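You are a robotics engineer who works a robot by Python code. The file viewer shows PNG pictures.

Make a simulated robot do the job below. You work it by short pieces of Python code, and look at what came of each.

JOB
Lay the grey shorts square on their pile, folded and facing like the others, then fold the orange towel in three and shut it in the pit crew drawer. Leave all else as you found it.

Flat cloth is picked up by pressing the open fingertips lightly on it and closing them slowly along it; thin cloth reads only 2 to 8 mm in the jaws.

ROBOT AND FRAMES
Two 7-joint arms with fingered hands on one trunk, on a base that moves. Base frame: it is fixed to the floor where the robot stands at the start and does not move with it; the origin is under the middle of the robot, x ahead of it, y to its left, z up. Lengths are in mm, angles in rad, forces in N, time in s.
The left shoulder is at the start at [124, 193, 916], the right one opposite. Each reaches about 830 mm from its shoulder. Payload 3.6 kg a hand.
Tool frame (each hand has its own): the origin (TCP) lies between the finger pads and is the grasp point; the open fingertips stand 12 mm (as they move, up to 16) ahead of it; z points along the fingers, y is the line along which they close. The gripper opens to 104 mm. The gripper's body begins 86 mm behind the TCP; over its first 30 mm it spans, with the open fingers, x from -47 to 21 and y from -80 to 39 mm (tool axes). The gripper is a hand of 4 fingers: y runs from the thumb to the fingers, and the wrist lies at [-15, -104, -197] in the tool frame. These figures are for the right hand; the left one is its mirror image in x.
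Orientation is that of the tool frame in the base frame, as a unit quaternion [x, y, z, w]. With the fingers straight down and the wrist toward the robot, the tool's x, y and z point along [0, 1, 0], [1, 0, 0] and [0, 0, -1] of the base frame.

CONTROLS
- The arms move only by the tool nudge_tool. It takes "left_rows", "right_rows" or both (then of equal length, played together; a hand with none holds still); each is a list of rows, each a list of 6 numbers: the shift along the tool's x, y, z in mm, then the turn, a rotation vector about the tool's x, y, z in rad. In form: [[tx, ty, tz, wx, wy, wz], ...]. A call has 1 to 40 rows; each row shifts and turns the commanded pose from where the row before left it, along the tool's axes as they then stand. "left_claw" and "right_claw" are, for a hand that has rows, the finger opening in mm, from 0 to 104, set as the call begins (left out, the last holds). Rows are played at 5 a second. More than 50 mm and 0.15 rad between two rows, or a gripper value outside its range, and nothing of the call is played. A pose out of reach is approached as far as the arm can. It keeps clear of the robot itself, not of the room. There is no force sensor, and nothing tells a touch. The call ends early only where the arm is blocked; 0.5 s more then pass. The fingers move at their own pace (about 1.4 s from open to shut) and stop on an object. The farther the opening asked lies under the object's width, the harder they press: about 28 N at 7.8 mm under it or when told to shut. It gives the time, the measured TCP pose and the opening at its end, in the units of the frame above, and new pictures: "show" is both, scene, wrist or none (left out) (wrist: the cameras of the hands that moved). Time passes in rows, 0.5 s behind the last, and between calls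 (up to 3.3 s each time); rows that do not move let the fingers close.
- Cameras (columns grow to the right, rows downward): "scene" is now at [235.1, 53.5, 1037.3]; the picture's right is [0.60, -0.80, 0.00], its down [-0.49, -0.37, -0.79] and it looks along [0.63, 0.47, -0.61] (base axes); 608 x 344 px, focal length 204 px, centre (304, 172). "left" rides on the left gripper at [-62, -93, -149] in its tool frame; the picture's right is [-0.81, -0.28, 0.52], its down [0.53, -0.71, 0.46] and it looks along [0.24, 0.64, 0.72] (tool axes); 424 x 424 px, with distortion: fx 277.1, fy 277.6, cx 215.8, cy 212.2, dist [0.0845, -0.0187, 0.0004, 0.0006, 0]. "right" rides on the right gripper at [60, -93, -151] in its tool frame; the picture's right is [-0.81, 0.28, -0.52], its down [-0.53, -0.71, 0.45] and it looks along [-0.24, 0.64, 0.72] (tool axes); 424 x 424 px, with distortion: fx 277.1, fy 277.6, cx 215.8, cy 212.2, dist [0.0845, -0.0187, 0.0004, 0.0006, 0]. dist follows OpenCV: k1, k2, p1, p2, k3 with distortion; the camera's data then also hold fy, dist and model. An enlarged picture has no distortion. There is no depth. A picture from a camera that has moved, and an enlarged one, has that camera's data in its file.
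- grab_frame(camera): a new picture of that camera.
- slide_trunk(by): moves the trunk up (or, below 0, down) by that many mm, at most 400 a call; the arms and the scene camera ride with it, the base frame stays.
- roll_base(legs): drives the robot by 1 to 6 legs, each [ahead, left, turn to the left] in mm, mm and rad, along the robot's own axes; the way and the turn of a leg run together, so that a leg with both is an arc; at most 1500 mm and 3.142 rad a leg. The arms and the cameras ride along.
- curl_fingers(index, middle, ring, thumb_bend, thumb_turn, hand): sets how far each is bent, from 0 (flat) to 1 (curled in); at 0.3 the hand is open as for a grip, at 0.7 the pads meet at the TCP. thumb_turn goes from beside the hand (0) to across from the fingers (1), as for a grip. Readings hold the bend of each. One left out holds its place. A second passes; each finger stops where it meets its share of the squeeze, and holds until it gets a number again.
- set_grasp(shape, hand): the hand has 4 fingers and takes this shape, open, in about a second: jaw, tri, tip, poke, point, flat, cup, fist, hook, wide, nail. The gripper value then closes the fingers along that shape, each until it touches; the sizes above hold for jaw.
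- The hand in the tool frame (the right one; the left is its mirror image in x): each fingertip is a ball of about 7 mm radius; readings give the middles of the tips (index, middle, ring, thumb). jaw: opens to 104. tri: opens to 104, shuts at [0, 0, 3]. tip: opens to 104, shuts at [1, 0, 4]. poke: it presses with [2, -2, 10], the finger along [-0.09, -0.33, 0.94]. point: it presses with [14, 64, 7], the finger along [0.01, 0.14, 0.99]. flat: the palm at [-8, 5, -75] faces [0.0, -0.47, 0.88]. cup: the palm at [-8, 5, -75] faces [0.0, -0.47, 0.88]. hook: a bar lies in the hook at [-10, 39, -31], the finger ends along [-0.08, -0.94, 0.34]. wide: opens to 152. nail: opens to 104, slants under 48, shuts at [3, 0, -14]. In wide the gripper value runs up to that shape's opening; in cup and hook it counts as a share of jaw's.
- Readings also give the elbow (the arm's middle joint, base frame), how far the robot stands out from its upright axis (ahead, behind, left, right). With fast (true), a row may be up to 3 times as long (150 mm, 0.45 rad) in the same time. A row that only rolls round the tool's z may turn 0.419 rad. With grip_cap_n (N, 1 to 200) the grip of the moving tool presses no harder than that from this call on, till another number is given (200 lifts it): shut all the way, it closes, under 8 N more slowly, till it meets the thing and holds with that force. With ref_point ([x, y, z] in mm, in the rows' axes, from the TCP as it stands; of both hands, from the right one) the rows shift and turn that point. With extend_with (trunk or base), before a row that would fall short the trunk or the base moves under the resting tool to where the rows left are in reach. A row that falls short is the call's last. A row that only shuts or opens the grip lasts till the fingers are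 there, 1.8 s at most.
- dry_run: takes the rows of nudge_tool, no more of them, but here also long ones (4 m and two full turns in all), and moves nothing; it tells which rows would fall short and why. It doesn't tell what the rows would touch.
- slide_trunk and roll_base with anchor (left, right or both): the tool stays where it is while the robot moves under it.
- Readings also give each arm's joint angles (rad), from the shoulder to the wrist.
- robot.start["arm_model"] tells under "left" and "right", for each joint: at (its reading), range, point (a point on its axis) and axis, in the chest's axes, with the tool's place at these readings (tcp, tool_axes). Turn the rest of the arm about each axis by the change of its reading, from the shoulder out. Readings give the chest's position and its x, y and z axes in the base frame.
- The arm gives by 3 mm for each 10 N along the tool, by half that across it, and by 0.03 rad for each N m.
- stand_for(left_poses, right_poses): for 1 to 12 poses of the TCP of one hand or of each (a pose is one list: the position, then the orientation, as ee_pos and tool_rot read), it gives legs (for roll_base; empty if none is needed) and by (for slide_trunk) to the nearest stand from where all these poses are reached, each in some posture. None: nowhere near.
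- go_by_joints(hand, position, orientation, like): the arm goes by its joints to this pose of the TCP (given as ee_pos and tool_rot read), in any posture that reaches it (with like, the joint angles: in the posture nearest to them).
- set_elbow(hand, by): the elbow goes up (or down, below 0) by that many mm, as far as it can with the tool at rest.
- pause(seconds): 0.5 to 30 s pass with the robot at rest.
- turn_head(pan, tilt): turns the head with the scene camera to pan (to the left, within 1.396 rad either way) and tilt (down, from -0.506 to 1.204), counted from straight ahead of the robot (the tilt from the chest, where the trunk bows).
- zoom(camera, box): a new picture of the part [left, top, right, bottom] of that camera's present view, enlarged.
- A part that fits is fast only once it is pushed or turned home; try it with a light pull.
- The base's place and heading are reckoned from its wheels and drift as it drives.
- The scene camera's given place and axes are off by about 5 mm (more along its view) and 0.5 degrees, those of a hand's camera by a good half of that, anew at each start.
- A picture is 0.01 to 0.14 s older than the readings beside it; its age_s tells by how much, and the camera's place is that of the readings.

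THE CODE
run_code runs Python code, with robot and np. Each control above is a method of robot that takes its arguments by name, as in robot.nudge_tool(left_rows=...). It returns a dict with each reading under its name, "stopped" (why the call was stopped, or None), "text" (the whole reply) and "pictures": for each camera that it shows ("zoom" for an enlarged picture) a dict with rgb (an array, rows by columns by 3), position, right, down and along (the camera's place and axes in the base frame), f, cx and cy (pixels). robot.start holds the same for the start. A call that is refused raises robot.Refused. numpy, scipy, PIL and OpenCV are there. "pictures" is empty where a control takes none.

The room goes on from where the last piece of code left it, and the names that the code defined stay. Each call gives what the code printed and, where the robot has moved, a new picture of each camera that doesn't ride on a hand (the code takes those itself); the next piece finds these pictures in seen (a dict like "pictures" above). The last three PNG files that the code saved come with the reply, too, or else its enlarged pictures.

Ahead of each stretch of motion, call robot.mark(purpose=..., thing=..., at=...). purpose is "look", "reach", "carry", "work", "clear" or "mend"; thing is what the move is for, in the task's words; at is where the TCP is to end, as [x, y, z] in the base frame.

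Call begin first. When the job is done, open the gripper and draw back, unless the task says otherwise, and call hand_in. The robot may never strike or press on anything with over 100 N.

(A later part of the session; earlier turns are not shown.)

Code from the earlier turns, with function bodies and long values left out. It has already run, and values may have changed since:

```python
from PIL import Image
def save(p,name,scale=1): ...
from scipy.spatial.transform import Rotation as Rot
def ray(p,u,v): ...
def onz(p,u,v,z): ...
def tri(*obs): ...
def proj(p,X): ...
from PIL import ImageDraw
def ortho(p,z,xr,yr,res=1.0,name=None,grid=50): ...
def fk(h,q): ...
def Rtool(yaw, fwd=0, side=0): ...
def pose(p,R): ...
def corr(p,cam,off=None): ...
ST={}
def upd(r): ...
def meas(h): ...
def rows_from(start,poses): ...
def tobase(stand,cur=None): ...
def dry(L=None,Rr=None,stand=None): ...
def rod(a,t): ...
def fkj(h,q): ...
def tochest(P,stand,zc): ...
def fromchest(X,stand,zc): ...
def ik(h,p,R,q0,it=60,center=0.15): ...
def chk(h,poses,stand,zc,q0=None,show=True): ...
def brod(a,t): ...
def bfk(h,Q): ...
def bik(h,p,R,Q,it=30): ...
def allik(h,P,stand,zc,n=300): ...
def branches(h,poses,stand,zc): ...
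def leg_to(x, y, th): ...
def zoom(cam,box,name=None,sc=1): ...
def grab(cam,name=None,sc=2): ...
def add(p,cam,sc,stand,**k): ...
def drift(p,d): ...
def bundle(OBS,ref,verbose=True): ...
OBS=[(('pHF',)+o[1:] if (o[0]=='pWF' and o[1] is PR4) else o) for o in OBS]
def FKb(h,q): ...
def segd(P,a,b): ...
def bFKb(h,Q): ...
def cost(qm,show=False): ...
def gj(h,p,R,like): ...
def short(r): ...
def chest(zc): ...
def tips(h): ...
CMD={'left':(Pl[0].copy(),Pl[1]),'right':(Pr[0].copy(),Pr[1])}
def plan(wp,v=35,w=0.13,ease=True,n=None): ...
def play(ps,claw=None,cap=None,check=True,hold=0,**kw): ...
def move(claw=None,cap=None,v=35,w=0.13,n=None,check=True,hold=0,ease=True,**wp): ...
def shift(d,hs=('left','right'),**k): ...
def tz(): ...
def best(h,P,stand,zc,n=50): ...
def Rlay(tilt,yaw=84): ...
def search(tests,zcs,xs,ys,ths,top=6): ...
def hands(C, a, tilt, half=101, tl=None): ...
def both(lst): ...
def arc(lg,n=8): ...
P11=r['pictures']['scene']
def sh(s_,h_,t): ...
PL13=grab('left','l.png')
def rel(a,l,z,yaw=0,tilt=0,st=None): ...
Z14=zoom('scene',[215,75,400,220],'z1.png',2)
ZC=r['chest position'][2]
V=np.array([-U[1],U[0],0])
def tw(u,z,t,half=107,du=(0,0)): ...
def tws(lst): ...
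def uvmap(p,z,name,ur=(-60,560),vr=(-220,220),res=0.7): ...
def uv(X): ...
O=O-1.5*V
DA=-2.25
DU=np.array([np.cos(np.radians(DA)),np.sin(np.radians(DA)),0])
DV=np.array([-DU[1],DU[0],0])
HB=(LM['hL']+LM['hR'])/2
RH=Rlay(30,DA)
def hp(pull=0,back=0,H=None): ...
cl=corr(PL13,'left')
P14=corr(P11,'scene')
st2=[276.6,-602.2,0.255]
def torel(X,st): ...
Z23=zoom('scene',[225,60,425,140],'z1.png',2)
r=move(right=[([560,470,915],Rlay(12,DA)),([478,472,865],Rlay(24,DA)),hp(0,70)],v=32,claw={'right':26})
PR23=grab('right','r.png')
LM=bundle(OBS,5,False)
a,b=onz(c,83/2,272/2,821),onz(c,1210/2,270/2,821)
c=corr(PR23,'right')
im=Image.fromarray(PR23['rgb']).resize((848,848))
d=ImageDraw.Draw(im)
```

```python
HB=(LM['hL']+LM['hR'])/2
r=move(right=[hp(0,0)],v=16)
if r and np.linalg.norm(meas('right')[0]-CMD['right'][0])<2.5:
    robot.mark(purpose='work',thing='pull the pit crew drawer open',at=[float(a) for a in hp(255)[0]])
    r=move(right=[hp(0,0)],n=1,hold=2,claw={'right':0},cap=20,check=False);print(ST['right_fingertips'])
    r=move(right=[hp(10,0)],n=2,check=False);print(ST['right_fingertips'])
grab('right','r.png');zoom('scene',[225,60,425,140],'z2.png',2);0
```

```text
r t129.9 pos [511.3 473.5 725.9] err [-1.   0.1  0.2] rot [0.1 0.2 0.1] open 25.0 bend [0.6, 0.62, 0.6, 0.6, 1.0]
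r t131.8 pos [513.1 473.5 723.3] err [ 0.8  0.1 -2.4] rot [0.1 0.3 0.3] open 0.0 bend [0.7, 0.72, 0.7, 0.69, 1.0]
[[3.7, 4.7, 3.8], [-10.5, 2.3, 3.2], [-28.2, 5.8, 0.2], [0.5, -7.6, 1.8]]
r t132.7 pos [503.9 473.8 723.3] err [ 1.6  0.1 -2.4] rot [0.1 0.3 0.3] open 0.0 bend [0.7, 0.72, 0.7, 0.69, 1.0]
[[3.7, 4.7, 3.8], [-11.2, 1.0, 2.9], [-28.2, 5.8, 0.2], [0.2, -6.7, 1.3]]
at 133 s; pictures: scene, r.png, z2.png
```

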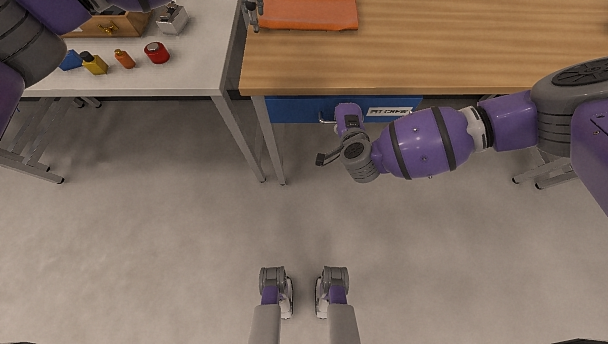

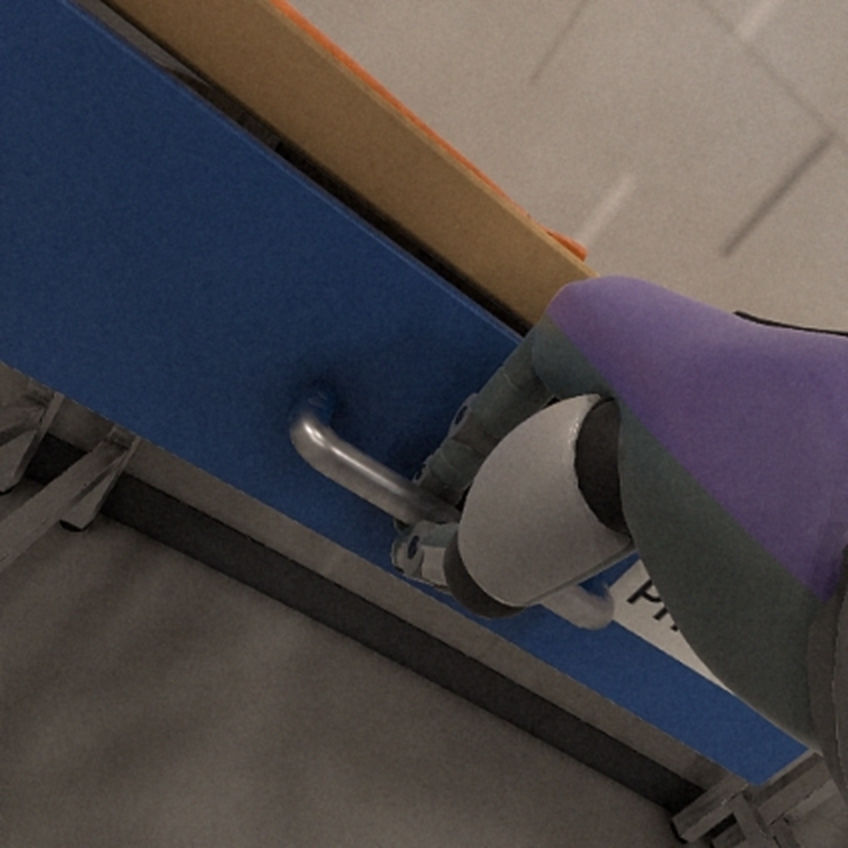

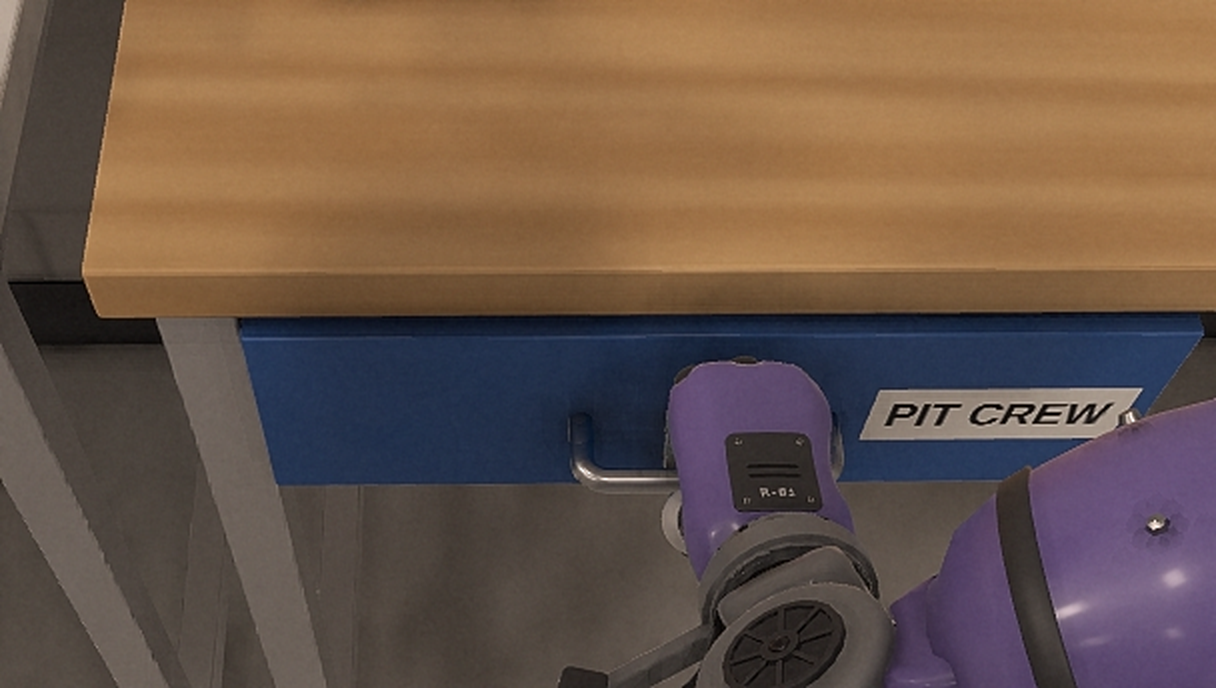

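```python
HB=HB+[0,0,-2]
r=move(right=[hp(170,0)],v=20);print(ST['right_elbow'],ST['right_joint angles'],ST['right_fingertips'])
Z25=zoom('scene',[225,70,465,220],'z2.png',2);grab('right','r.png');0
```

```text
r t135.1 pos [344.2 480.  721.8] err [ 1.8 -0.  -1.9] rot [0.1 0.3 0.3] open 0.0 bend [0.71, 0.72, 0.71, 0.69, 1.0]
[207.0, 209.0, 952.0] [1.363, 0.714, -2.087, 2.208, -0.641, -1.695, 1.962] [[4.9, 2.8, 4.7], [-10.8, 0.4, 1.9], [-28.1, 4.0, 1.2], [-0.6, -5.8, 0.8]]
at 135 s; pictures: scene, z2.png, r.png
```

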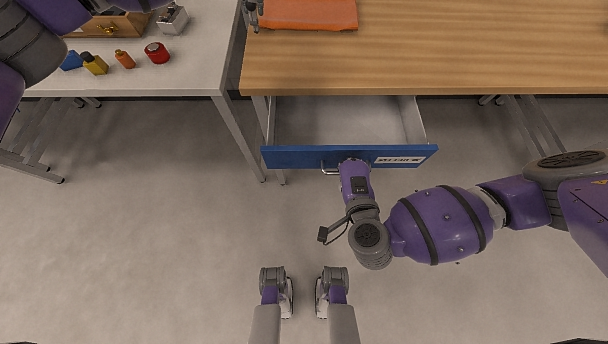

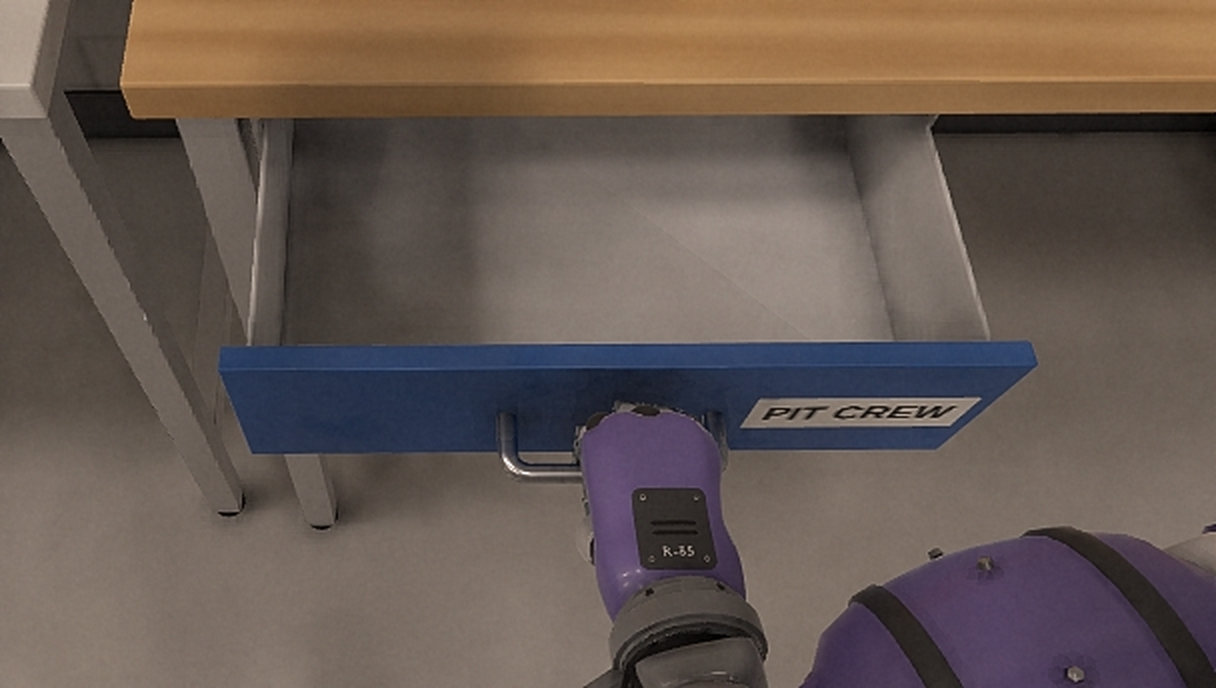

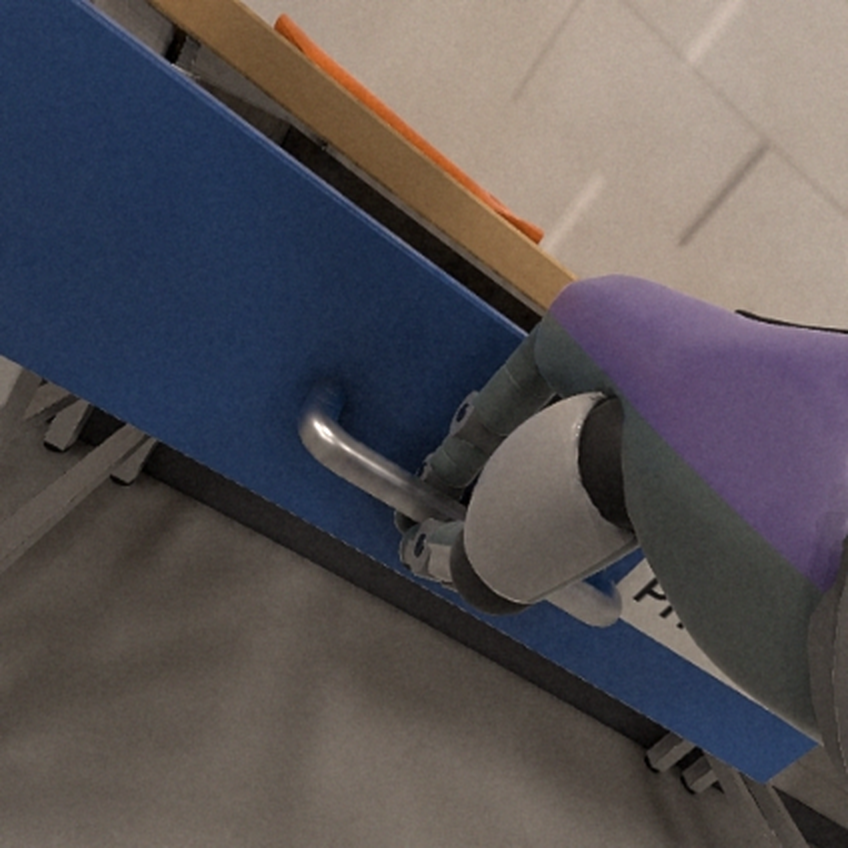

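```python
for pl in (215,255):
    r=move(right=[hp(pl,0)],v=11,ease=False)
    if r is None or r['stopped'] or np.linalg.norm(meas('right')[0]-CMD['right'][0])>4.5:break
print(ST['right_elbow'],ST['right_joint angles'],ST['right_fingertips'])
Z25=zoom('scene',[225,70,465,230],'z2.png',2);0
```

```text
r t136.4 pos [299.  481.5 721.7] err [ 1.6 -0.3 -2. ] rot [0.  0.3 0.2] open 0.0 bend [0.71, 0.72, 0.71, 0.69, 1.0]
r t137.6 pos [258.8 482.8 721.6] err [ 1.3 -0.6 -2.1] rot [0.  0.3 0.2] open 0.0 bend [0.71, 0.72, 0.71, 0.69, 1.0]
[122.0, 198.0, 908.0] [0.967, 0.777, -1.936, 2.288, -0.965, -1.733, 1.792] [[5.1, 3.0, 2.7], [-10.8, 0.4, 1.9], [-28.1, 4.0, 1.2], [-0.6, -5.8, 0.8]]
at 138 s; pictures: scene, z2.png
```

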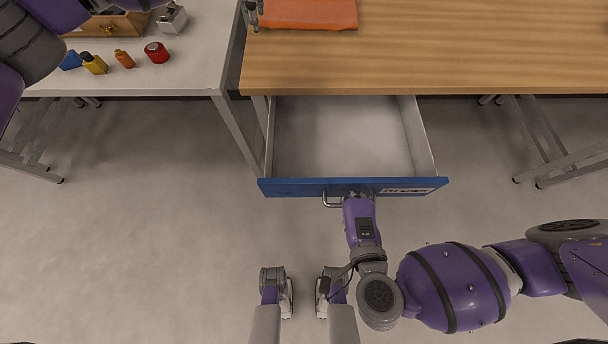

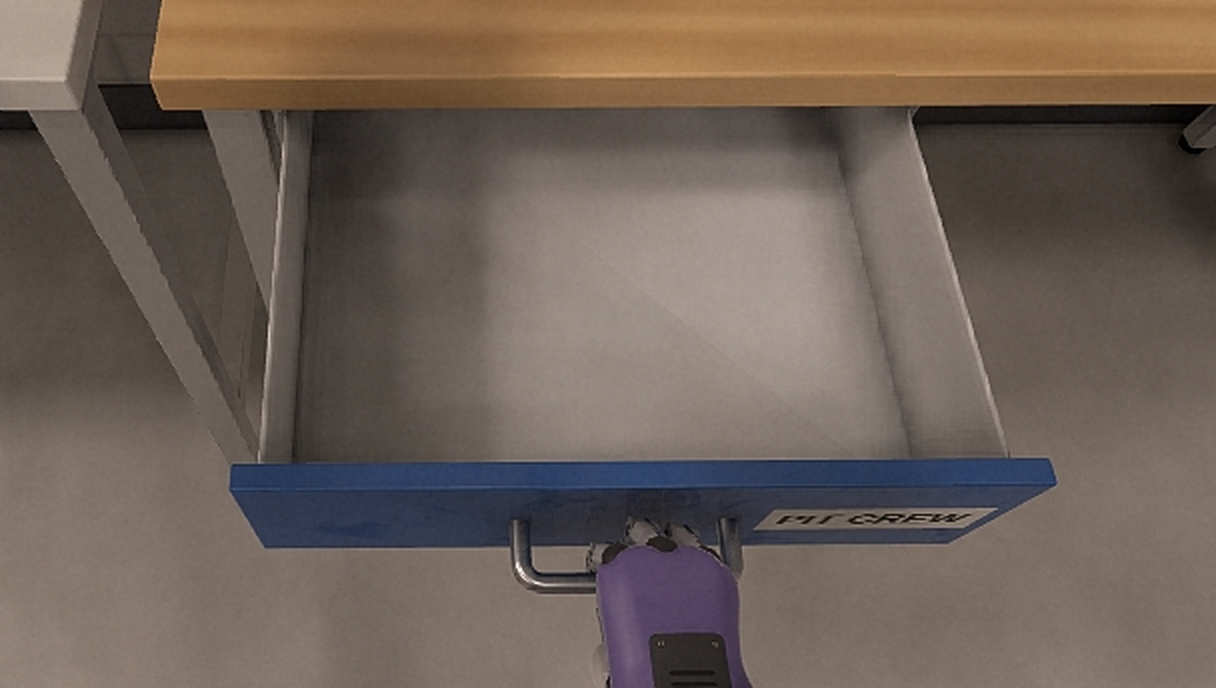

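```python
c=corr(Z25,'scene');H0=(LM['hL']+LM['hR'])/2
def duv(X):return np.round([(X-H0)@DU,(X-H0)@DV,X[2]],1)
for z in (789,):
    print('panel',[duv(onz(c,u/2,v/2,z)) for u,v in((230,490),(1056,484),(232,465),(1050,459))])
for z in (770,778,785):print('wall tops',z,[duv(onz(c,u/2,v/2,z)) for u,v in((261,460),(285,115),(1005,455),(909,112))])
for z in (685,690,695,700):print('floor',z,[duv(onz(c,u/2,v/2,z)) for u,v in((293,460),(313,115),(911,455),(831,112))])
print('handle',duv(onz(c,522/2,583/2,732)),'table edge',duv(onz(c,600/2,76/2,821)),duv(LM['TCb']))
```

```text
panel [array([-221.9,  213.9,  789. ]), array([-218.5, -216.4,  789. ]), array([-207.8,  214.2,  789. ]), array([-204.4, -217.2,  789. ])]
wall tops 770 [array([-197.2,  203.2,  770. ]), array([ 50.7, 206.8, 770. ]), array([-194.2, -207.5,  770. ]), array([  53.2, -208.6,  770. ])]
wall tops 778 [array([-200.5,  201.5,  778. ]), array([ 43., 205., 778.]), array([-197.5, -201.9,  778. ]), array([  45.5, -202.9,  778. ])]
wall tops 785 [array([-203.4,  200. ,  785. ]), array([ 36.3, 203.5, 785. ]), array([-200.4, -196.9,  785. ]), array([  38.7, -198. ,  785. ])]
floor 685 [array([-162.3,  200.2,  685. ]), array([132.8, 203.3, 685. ]), array([-158.7, -205.9,  685. ]), array([ 135.8, -207.2,  685. ])]
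floor 690 [array([-164.4,  199.3,  690. ]), array([128. , 202.4, 690. ]), array([-160.8, -203. ,  690. ]), array([ 130.9, -204.2,  690. ])]
floor 695 [array([-166.4,  198.4,  695. ]), array([123.1, 201.5, 695. ]), array([-162.9, -200. ,  695. ]), array([ 126.1, -201.3,  695. ])]
floor 700 [array([-168.5,  197.6,  700. ]), array([118.3, 200.6, 700. ]), array([-165. , -197.1,  700. ]), array([ 121.2, -198.3,  700. ])]
handle [-256.5   58.2  732. ] table edge [ 32.1   7.7 821. ] [ 32.3 279.4 793.8]
at 138 s; pictures: none, as the robot has not moved
```

```python
print('cam',torel(Z25['position'],ST['robot x, y, heading']))
robot.mark(purpose='clear',thing='pit crew drawer handle',at=[230,483,790])
r=move(right=[(hp(255,0)[0]+[0,0,0],RH)],n=1,hold=1,claw={'right':28},check=False)
PICK=[170,590,-0.08];f=tobase(PICK)
hl,hr=[f(P) for P in tw(318,90,2)];print(hl[0],hr[0])
robot.mark(purpose='reach',thing='folded orange towel',at=[912,538,836])
wr=[hp(255,35),(hp(255,60)[0]+[8,0,45],Rlay(22,DA)),(np.array([330,485,895.]),Rlay(12,DA)),(np.array([520,478,920.]),Rlay(5,DA)),hr]
wl=[CMD['left']]*4+[hl]
r=move(left=wl,right=wr,v=38)
print(ST['left_elbow'],ST['right_elbow'],ST['left_joint angles'],ST['right_joint angles'])
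Z26=zoom('scene',[225,70,465,230],'z2.png',2);print('handle',duv(onz(corr(Z26,'scene'),522/2,583/2,732)))
```

```text
cam [ 166.662   -1.936 1222.5  ]
r t139.4 pos [255.9 482.8 723.1] err [-1.6 -0.6 -0.6] rot [0.1 0.2 0.1] open 27.2 bend [0.6, 0.61, 0.59, 0.6, 1.0]
[714.711 686.692 912.   ] [707.002 472.831 912.   ]
NOT PLAYED right hand would fall short: row 3, 4, 5, 6, 7, 8, 9, 10, 11, 12, 13, 14 (row 3: joint 4 at its end (1 is at the shoulder); short by 23.0 mm and 0.052 rad; another posture of the arm reaches the last pose; with extend_with the robot looks for a place from which the rows are in reach)
[343.0, 892.0, 1098.0] [121.0, 198.0, 908.0] [1.972, 0.473, -1.41, 1.279, 0.922, -1.162, 0.88] [0.962, 0.775, -1.939, 2.293, -0.974, -1.744, 1.789]
handle [-256.9   58.1  732. ]
at 140 s; pictures: scene, z2.png
```

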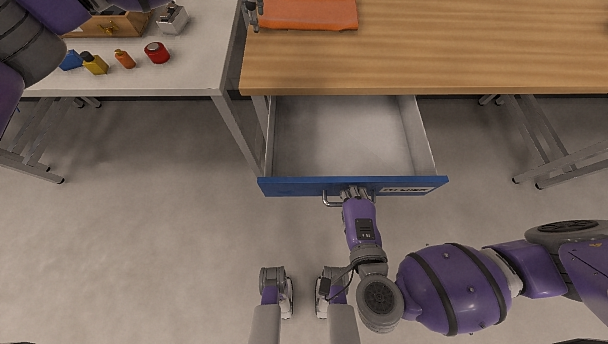

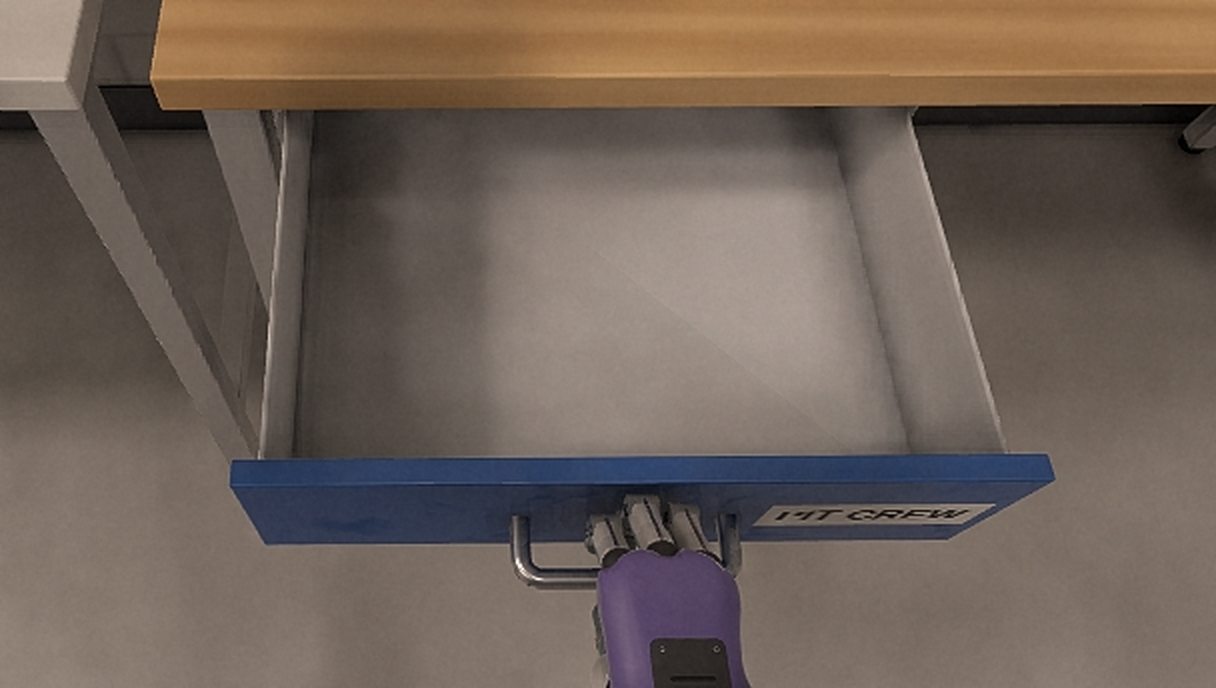

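```python
def bywrist(Wp,t,yaw=DA):
    R=Rlay(t,yaw);return (np.asarray(Wp,float)-R@np.array([-15,-104,-197]),R)
W0=hp(255,32)[0]+RH@np.array([-15,-104,-197]);print(W0)
wr=[hp(255,32),bywrist(W0+[-6,8,8],42),bywrist(W0+[5,16,14],55),bywrist([190,490,960],42),bywrist([380,472,1050],18),hr]
for P in wr:print(P[0].round(),np.linalg.norm(P[0]+P[1]@np.array([-15,-104,-197])-FKb('right',ST['right_joint angles'])[2][1]).round())
wl=[CMD['left']]*5+[hl]
r=move(left=wl,right=wr,v=40,w=0.13)
print(ST['left_elbow'],ST['right_elbow'],ST['left_joint angles'],ST['right_joint angles'])
Z26=zoom('scene',[225,70,465,230],'z2.png',2)
```

```text
[ 52.453 476.408 870.006]
[241. 484. 751.] 274.0
[256. 491. 801.] 268.0
[279. 499. 856.] 266.0
[400. 497. 883.] 247.0
[540. 481. 895.] 360.0
[707. 473. 912.] 563.0
NOT PLAYED right hand would fall short: row 7 (row 7: joint 4 at its end (1 is at the shoulder); short by 21.0 mm and 0.035 rad; another posture of the arm reaches the last pose; with extend_with the robot looks for a place from which the rows are in reach)
[343.0, 892.0, 1098.0] [121.0, 198.0, 908.0] [1.972, 0.473, -1.41, 1.279, 0.922, -1.162, 0.88] [0.962, 0.775, -1.939, 2.293, -0.974, -1.744, 1.789]
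at 140 s; pictures: scene, z2.png
```

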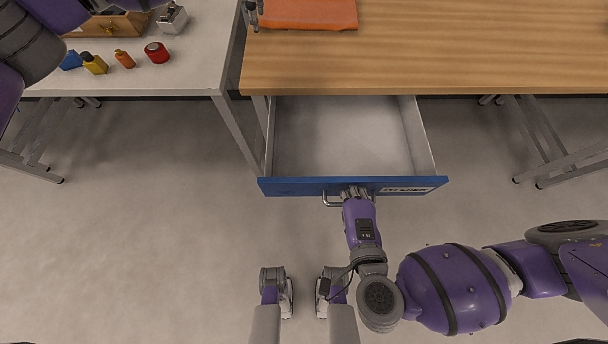

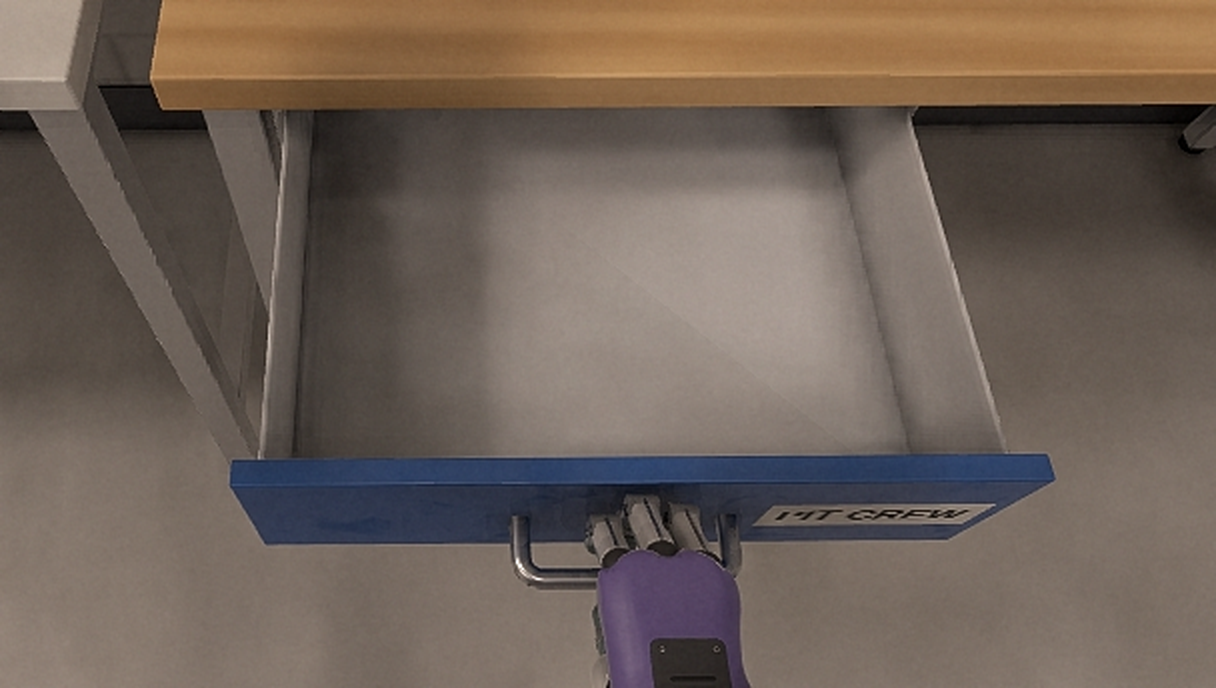

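```python
wr=[hp(255,32),bywrist(W0+[-6,8,8],42),bywrist(W0+[8,20,14],55),bywrist([150,510,910],54),bywrist([270,500,975],38),bywrist([420,472,1060],16),hr]
for P in wr:print(P[0].round(),np.linalg.norm(P[0]+P[1]@np.array([-15,-104,-197])-FKb('right',ST['right_joint angles'])[2][1]).round())
wl=[CMD['left']]*6+[hl]
r=move(left=wl,right=wr,v=38,w=0.13)
print(ST['left_elbow'],ST['right_elbow'],ST['left_joint angles'],ST['right_joint angles'])
Z26=zoom('scene',[225,70,465,230],'z2.png',2)
```

```text
[241. 484. 751.] 274.0
[256. 491. 801.] 268.0
[282. 503. 856.] 267.0
[371. 516. 878.] 272.0
[474. 507. 884.] 298.0
[575. 481. 899.] 396.0
[707. 473. 912.] 563.0
l t143.9 pos [714.4 686.6 911.7] err [-0.3 -0.1 -0.3] rot [-0.1  0.1 -0.2] open 45.6 bend [0.52, 0.52, 0.52, 0.52, 1.0]
r t143.9 pos [706.8 473.2 911.8] err [-0.2  0.4 -0.2] rot [-0.1 -0.   0.3] open 28.0 bend [0.6, 0.59, 0.59, 0.59, 1.0]
[355.0, 853.0, 1099.0] [336.0, 341.0, 1059.0] [1.977, 0.344, -1.389, 0.956, 0.979, -1.059, 0.693] [1.815, 0.236, -0.993, 0.937, 0.665, -1.204, 0.586]
at 144 s; pictures: scene, z2.png
```

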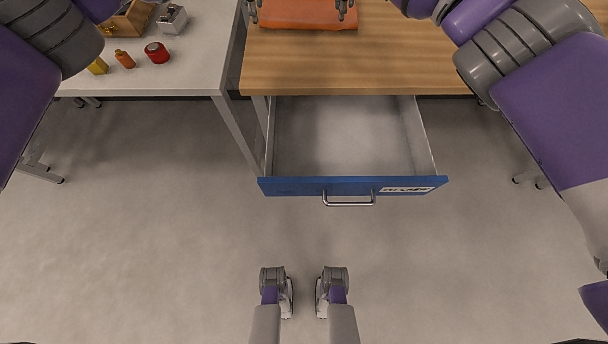

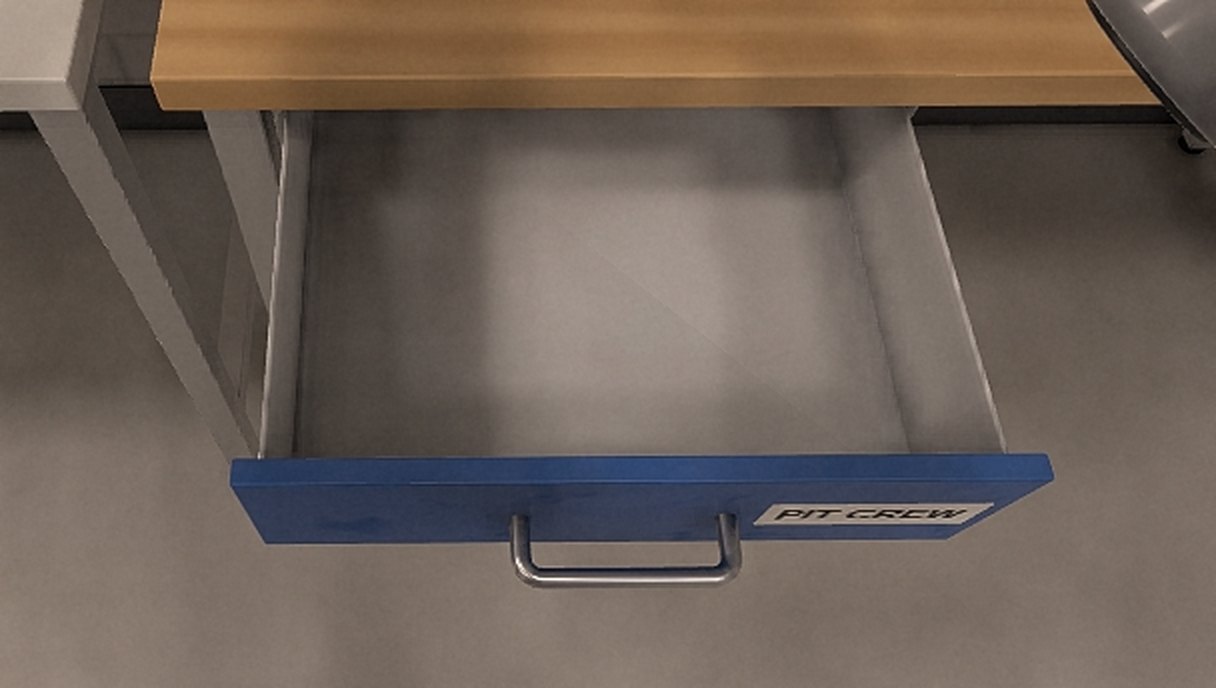

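```python
r=upd(robot.roll_base(legs=[leg_to(168,590,-0.08)]));print(r['stopped'],r['time'],r['robot x, y, heading']);STAND=ST['robot x, y, heading']
for h in CMD:CMD[h]=meas(h);print(uv(CMD[h][0]))
Z27=zoom('scene',[200,5,410,125],'z1.png',2);PL27=grab('left');PR27=grab('right')
a=uvmap(corr(Z27,'scene'),840,None,(120,420));b=uvmap(corr(PL27,'left'),840,None,(120,420));c=uvmap(corr(PR27,'right'),840,None,(120,420))
W_=Image.new('RGB',(a.width*3,a.height));[W_.paste(im,(i*a.width,0)) for i,im in enumerate((b,a,c))];W_.save('o1.png')
```

```text
None 145.9 [170.4, 586.1, -0.084]
[318.8 103.3 911.1]
[ 318.1 -110.2  911.3]
at 146 s; pictures: scene, z1.png, o1.png
```

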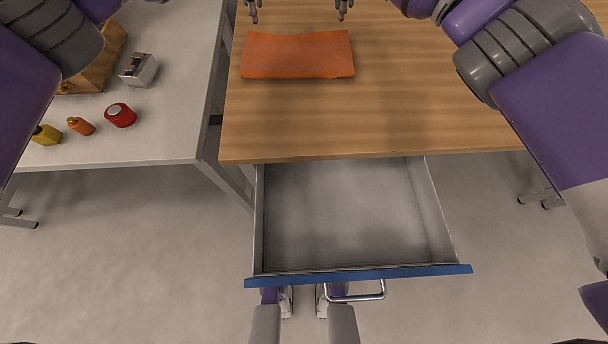

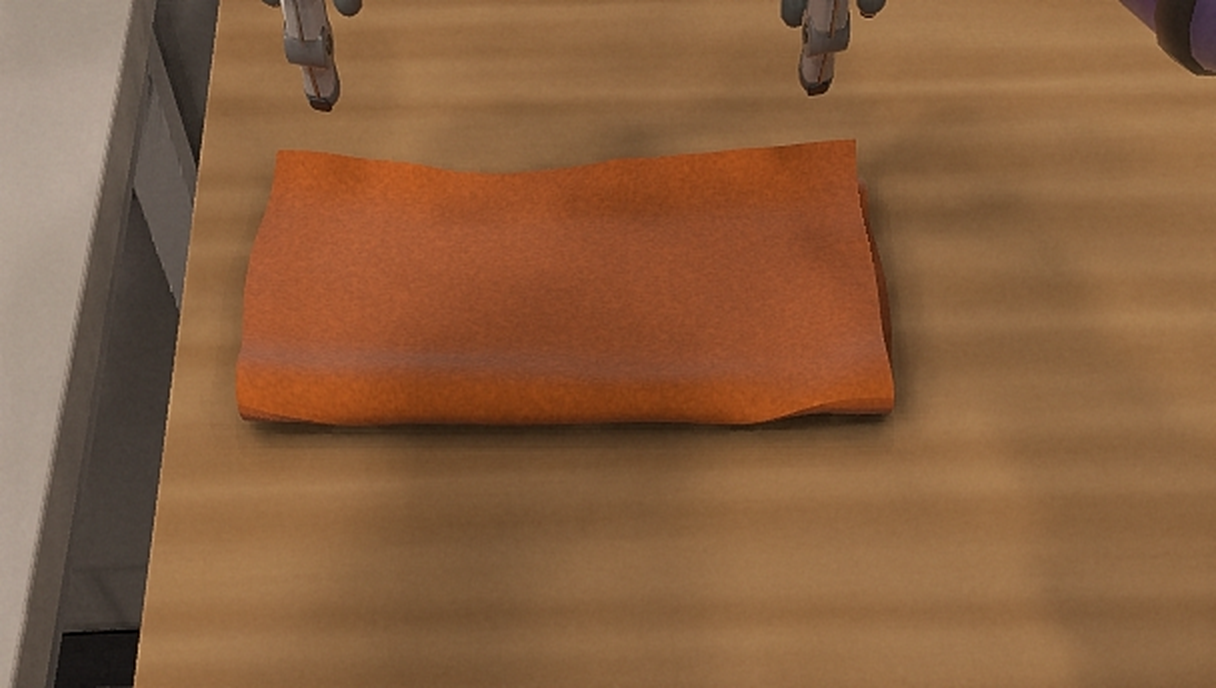

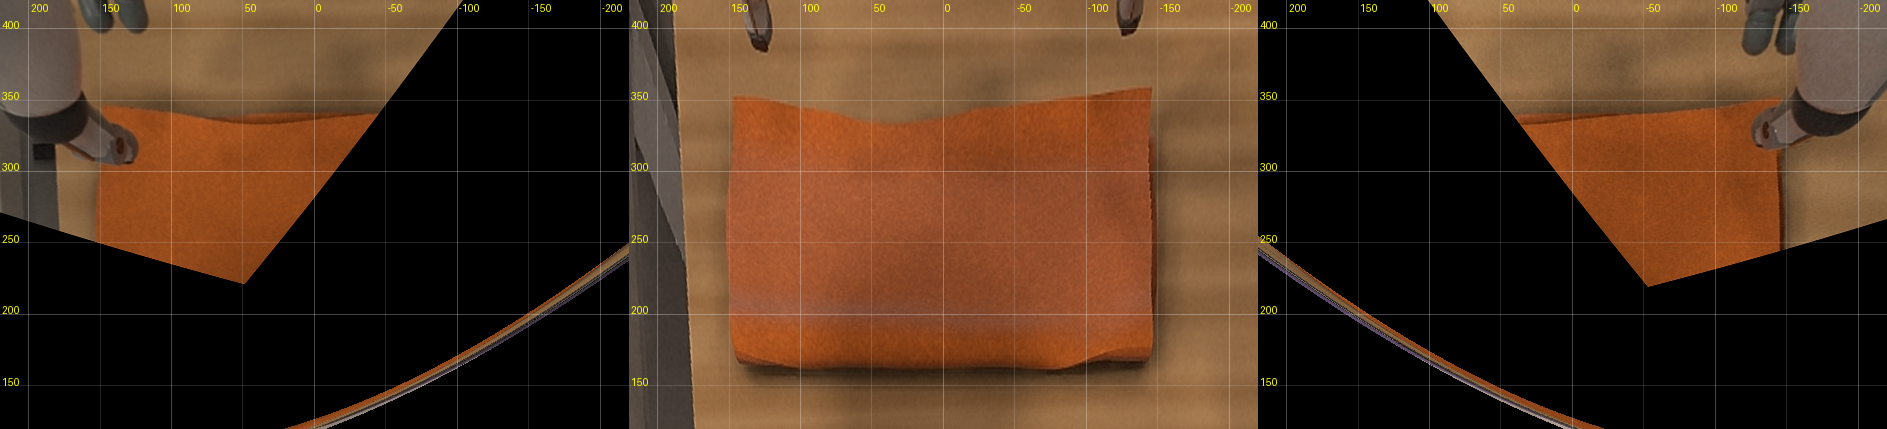

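```python
O=O+1.0*V
g=tws([(321,45,0,105,(-1,2)),(321,10.5,0,105,(-1,2))])
r=move(**g,v=18,claw={'left':50,'right':50})
if r:
    tz();print(ST['left_elbow'],ST['right_elbow'],ST['left_joint angles'],ST['right_joint angles'])
    grab('left','l.png');grab('right','r.png')
```

```text
l t147.4 pos [923.3 643.7 838.1] err [-0.4 -0.2  5.6] rot [-0.2 -0.2  0. ] open 49.2 bend [0.51, 0.51, 0.51, 0.51, 1.0]
r t147.4 pos [909. 435. 838.] err [-0.4  0.6  5.5] rot [-0.  -0.2  0.1] open 49.0 bend [0.51, 0.51, 0.51, 0.51, 1.0]
   left tips z [833.9 833.7 837.9 834.5] y [ 31.9  32.4  33.3 -33.2]
   right tips z [834.6 834.4 837.9 834.7] y [ 31.7  31.8  32.2 -33.4]
[568.0, 805.0, 1064.0] [527.0, 345.0, 1038.0] [1.862, 0.278, -1.382, 0.801, 0.946, -0.942, 0.649] [1.747, 0.138, -0.997, 0.716, 0.637, -1.04, 0.532]
at 147 s; pictures: scene, l.png, r.png
```

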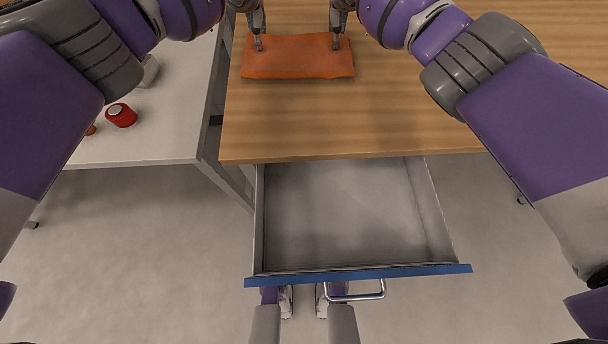

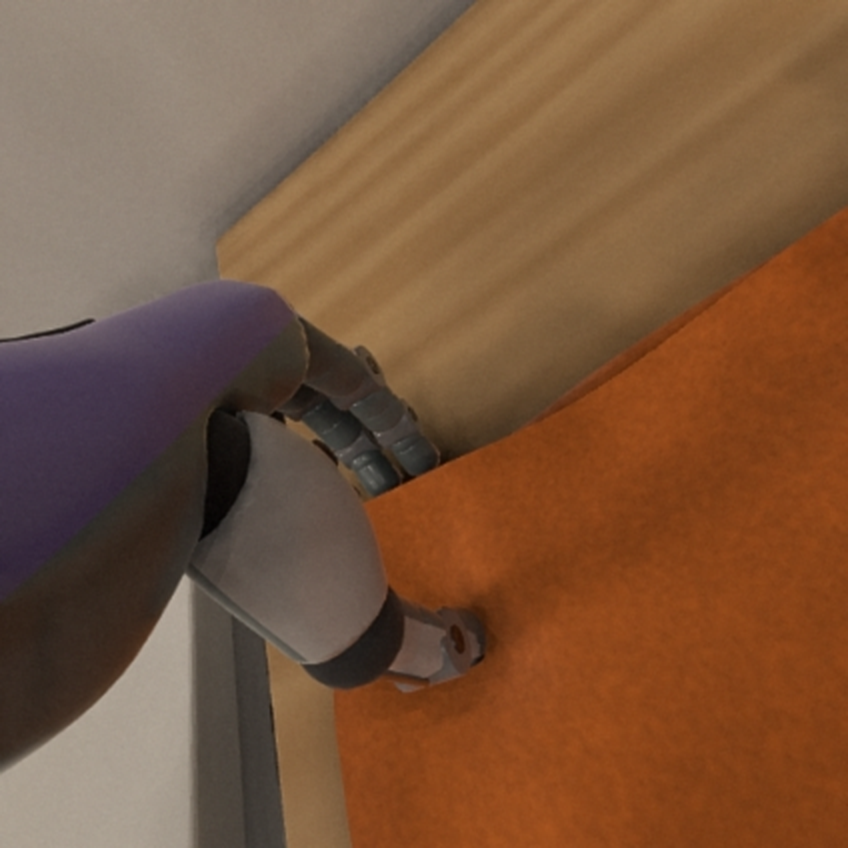

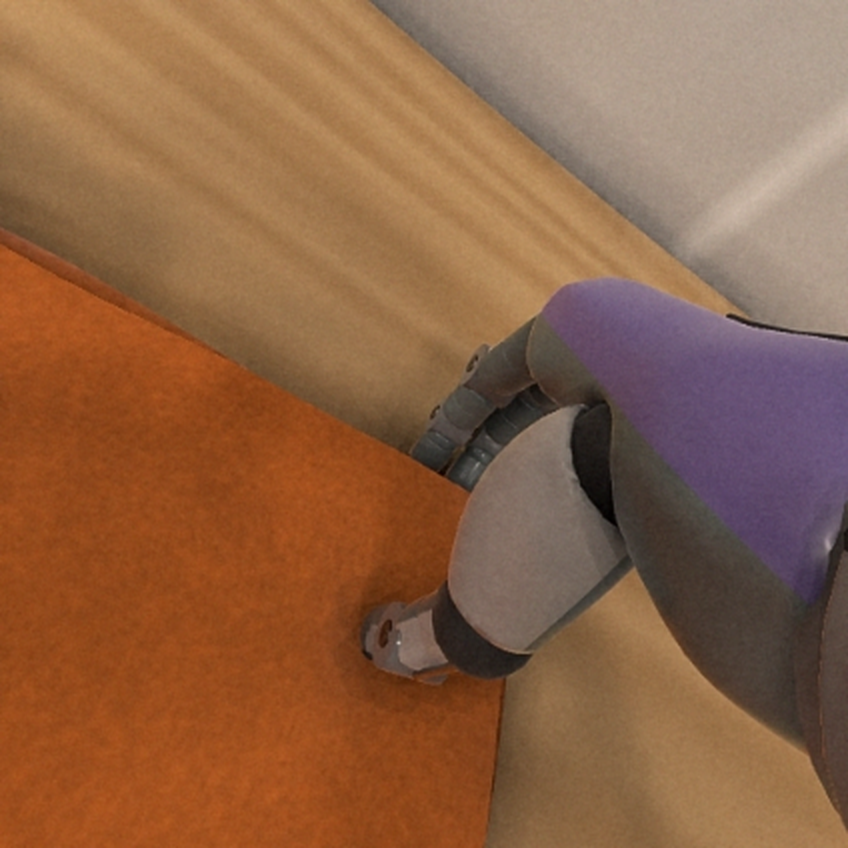

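```python
robot.mark(purpose='work',thing='pinch the folded orange towel at its far edge',at=[910,539,835])
r=move(**tws([(321,12.5,-3.2,105,(-1,2))]),n=1,check=False);tz()
r=move(**tws([(315,12.5,-3.2,105,(-1,2))]),n=5,ease=False,hold=2,check=False,claw={'left':0,'right':0},cap=7.5);tz()
grab('left','l.png');grab('right','r.png');Z27=zoom('scene',[200,5,410,125],'z1.png',2)
```

```text
l t148.4 pos [923.5 644.  836.8] err [-0.2  0.1  2.3] rot [-0.2  0.1  0. ] open 49.4 bend [0.51, 0.51, 0.51, 0.5, 1.0]
r t148.4 pos [909.8 434.  837.4] err [ 0.4 -0.4  2.9] rot [-0.1 -0.2  0.2] open 49.6 bend [0.51, 0.51, 0.51, 0.52, 1.0]
   left tips z [830.7 830.4 834.6 835.7] y [ 31.9  32.4  33.3 -32.4]
   right tips z [832.2 832.  835.5 835.9] y [ 31.7  31.8  32.2 -32.6]
l t150.3 pos [918.3 644.  837.8] err [ 0.6 -0.4  3.3] rot [-0.2 -0.  -0.1] open 8.2 bend [0.7, 0.7, 0.71, 0.58, 1.0]
r t150.3 pos [903.5 435.4 838.1] err [0.  0.5 3.6] rot [ 0.1 -0.2  0.2] open 7.6 bend [0.68, 0.7, 0.69, 0.59, 1.0]
   left tips z [832.2 831.9 837.5 835.5] y [  5.2   4.    4.5 -26.6]
   right tips z [833.5 833.  837.2 835. ] y [  7.    5.   10.  -24.9]
at 151 s; pictures: scene, l.png, r.png, z1.png
```

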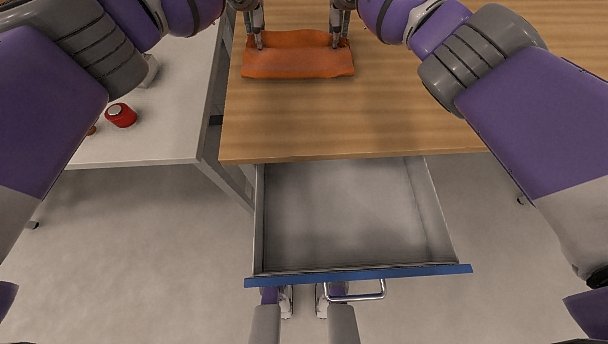

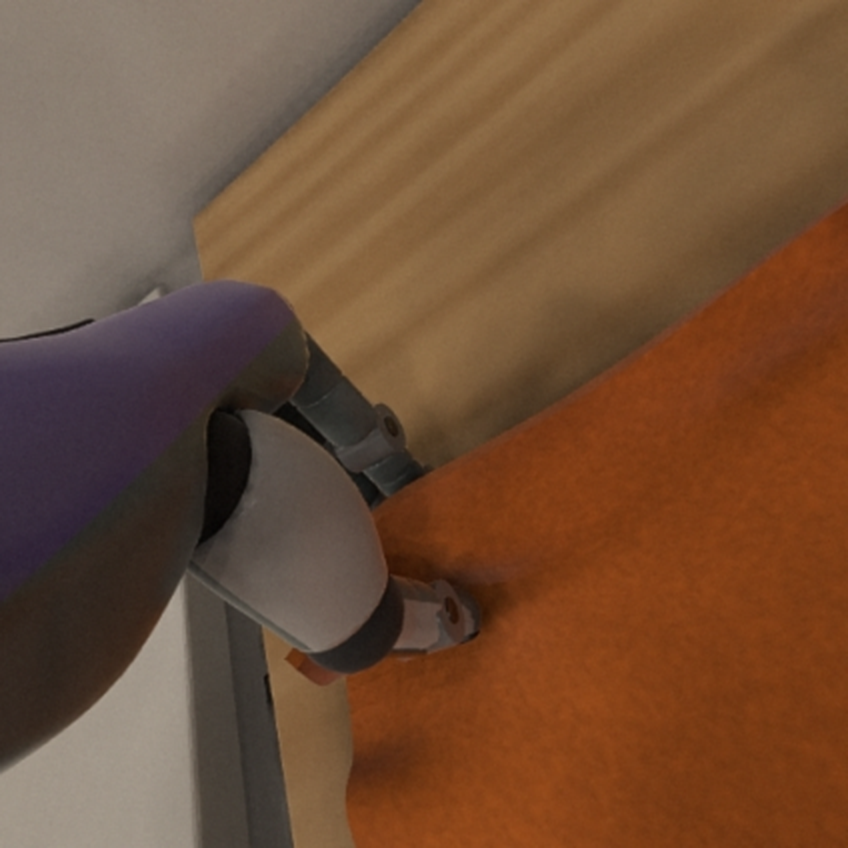

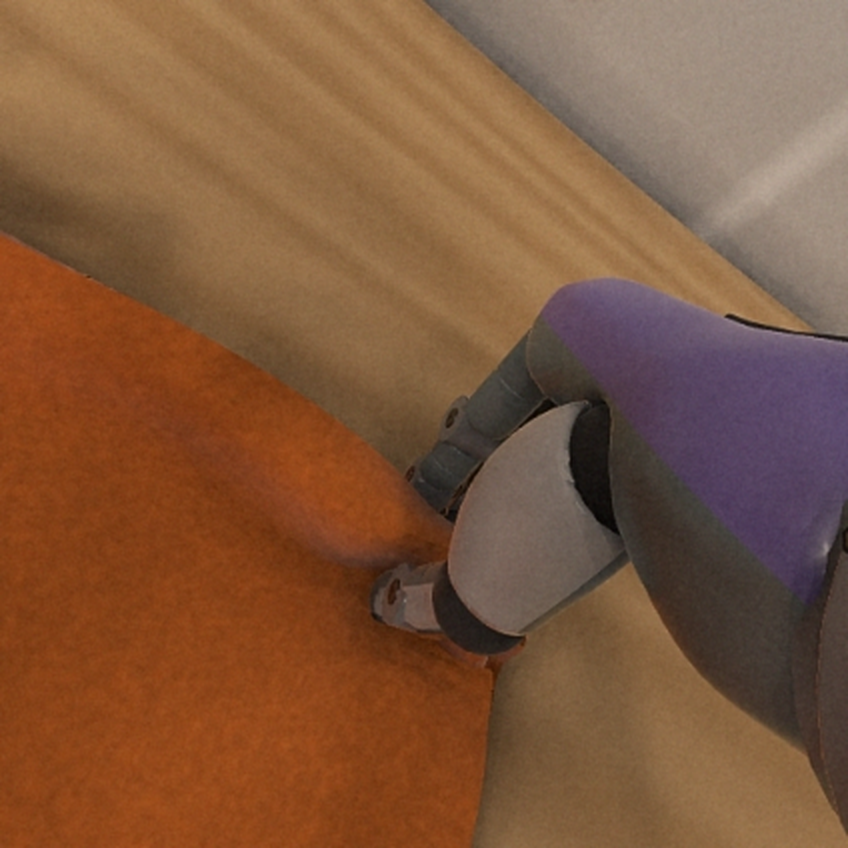

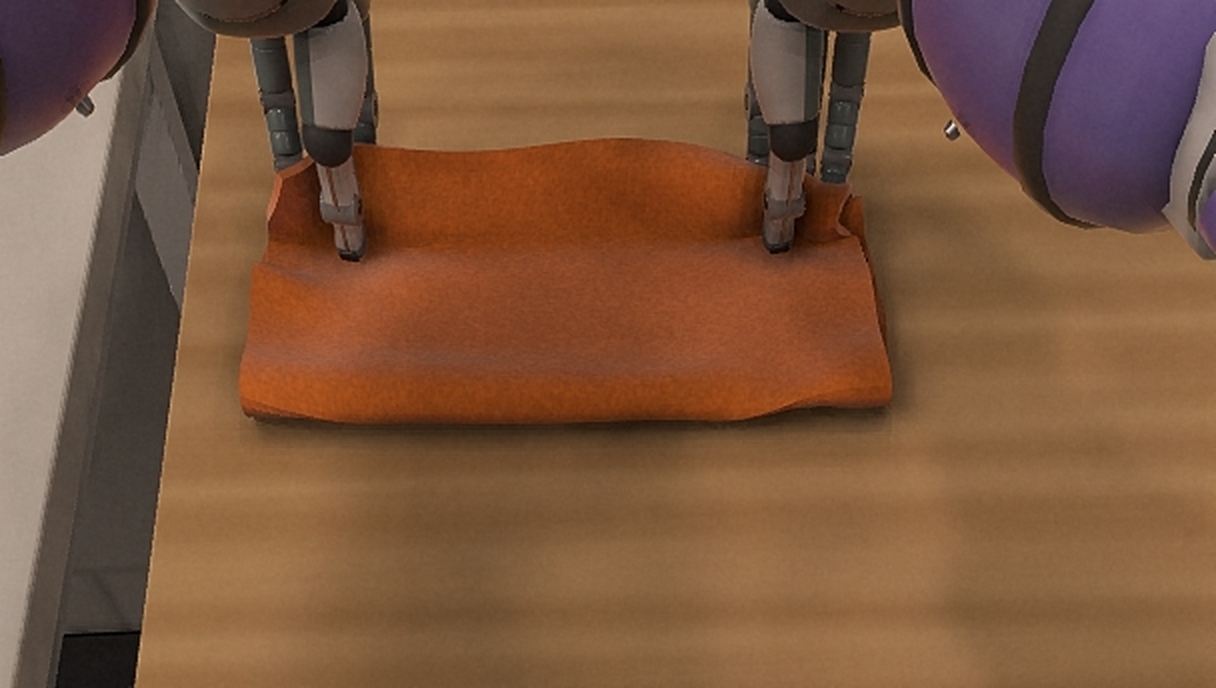

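```python
robot.mark(purpose='carry',thing='folded orange towel into the pit crew drawer',at=[485,466,722])
ps=plan(tws([(300,75,0,105,(-1,2))]),v=15)
ps={h:[CMD[h]]*4+ps[h] for h in ps}
r=play(ps,claw={'left':0,'right':0},cap=25);tz()
grab('left','l.png');grab('right','r.png');Z27=zoom('scene',[200,0,410,120],'z1.png',2)
```

```text
l t154.5 pos [902.2 645.3 896.7] err [-0.5 -0.3 -0.3] rot [ 0.   0.  -0.1] open 0.0 bend [0.71, 0.71, 0.72, 0.63, 1.0]
r t154.5 pos [887.4 436.7 897.3] err [-1.1  0.6  0.3] rot [-0.1 -0.2  0.2] open 0.0 bend [0.7, 0.71, 0.71, 0.64, 1.0]
   left tips z [892.7 891.5 897.7 892.9] y [  0.8   0.1   0.2 -18.6]
   right tips z [893.4 892.1 897.  893.9] y [  3.5   1.    1.2 -17.9]
at 154 s; pictures: scene, l.png, r.png, z1.png
```

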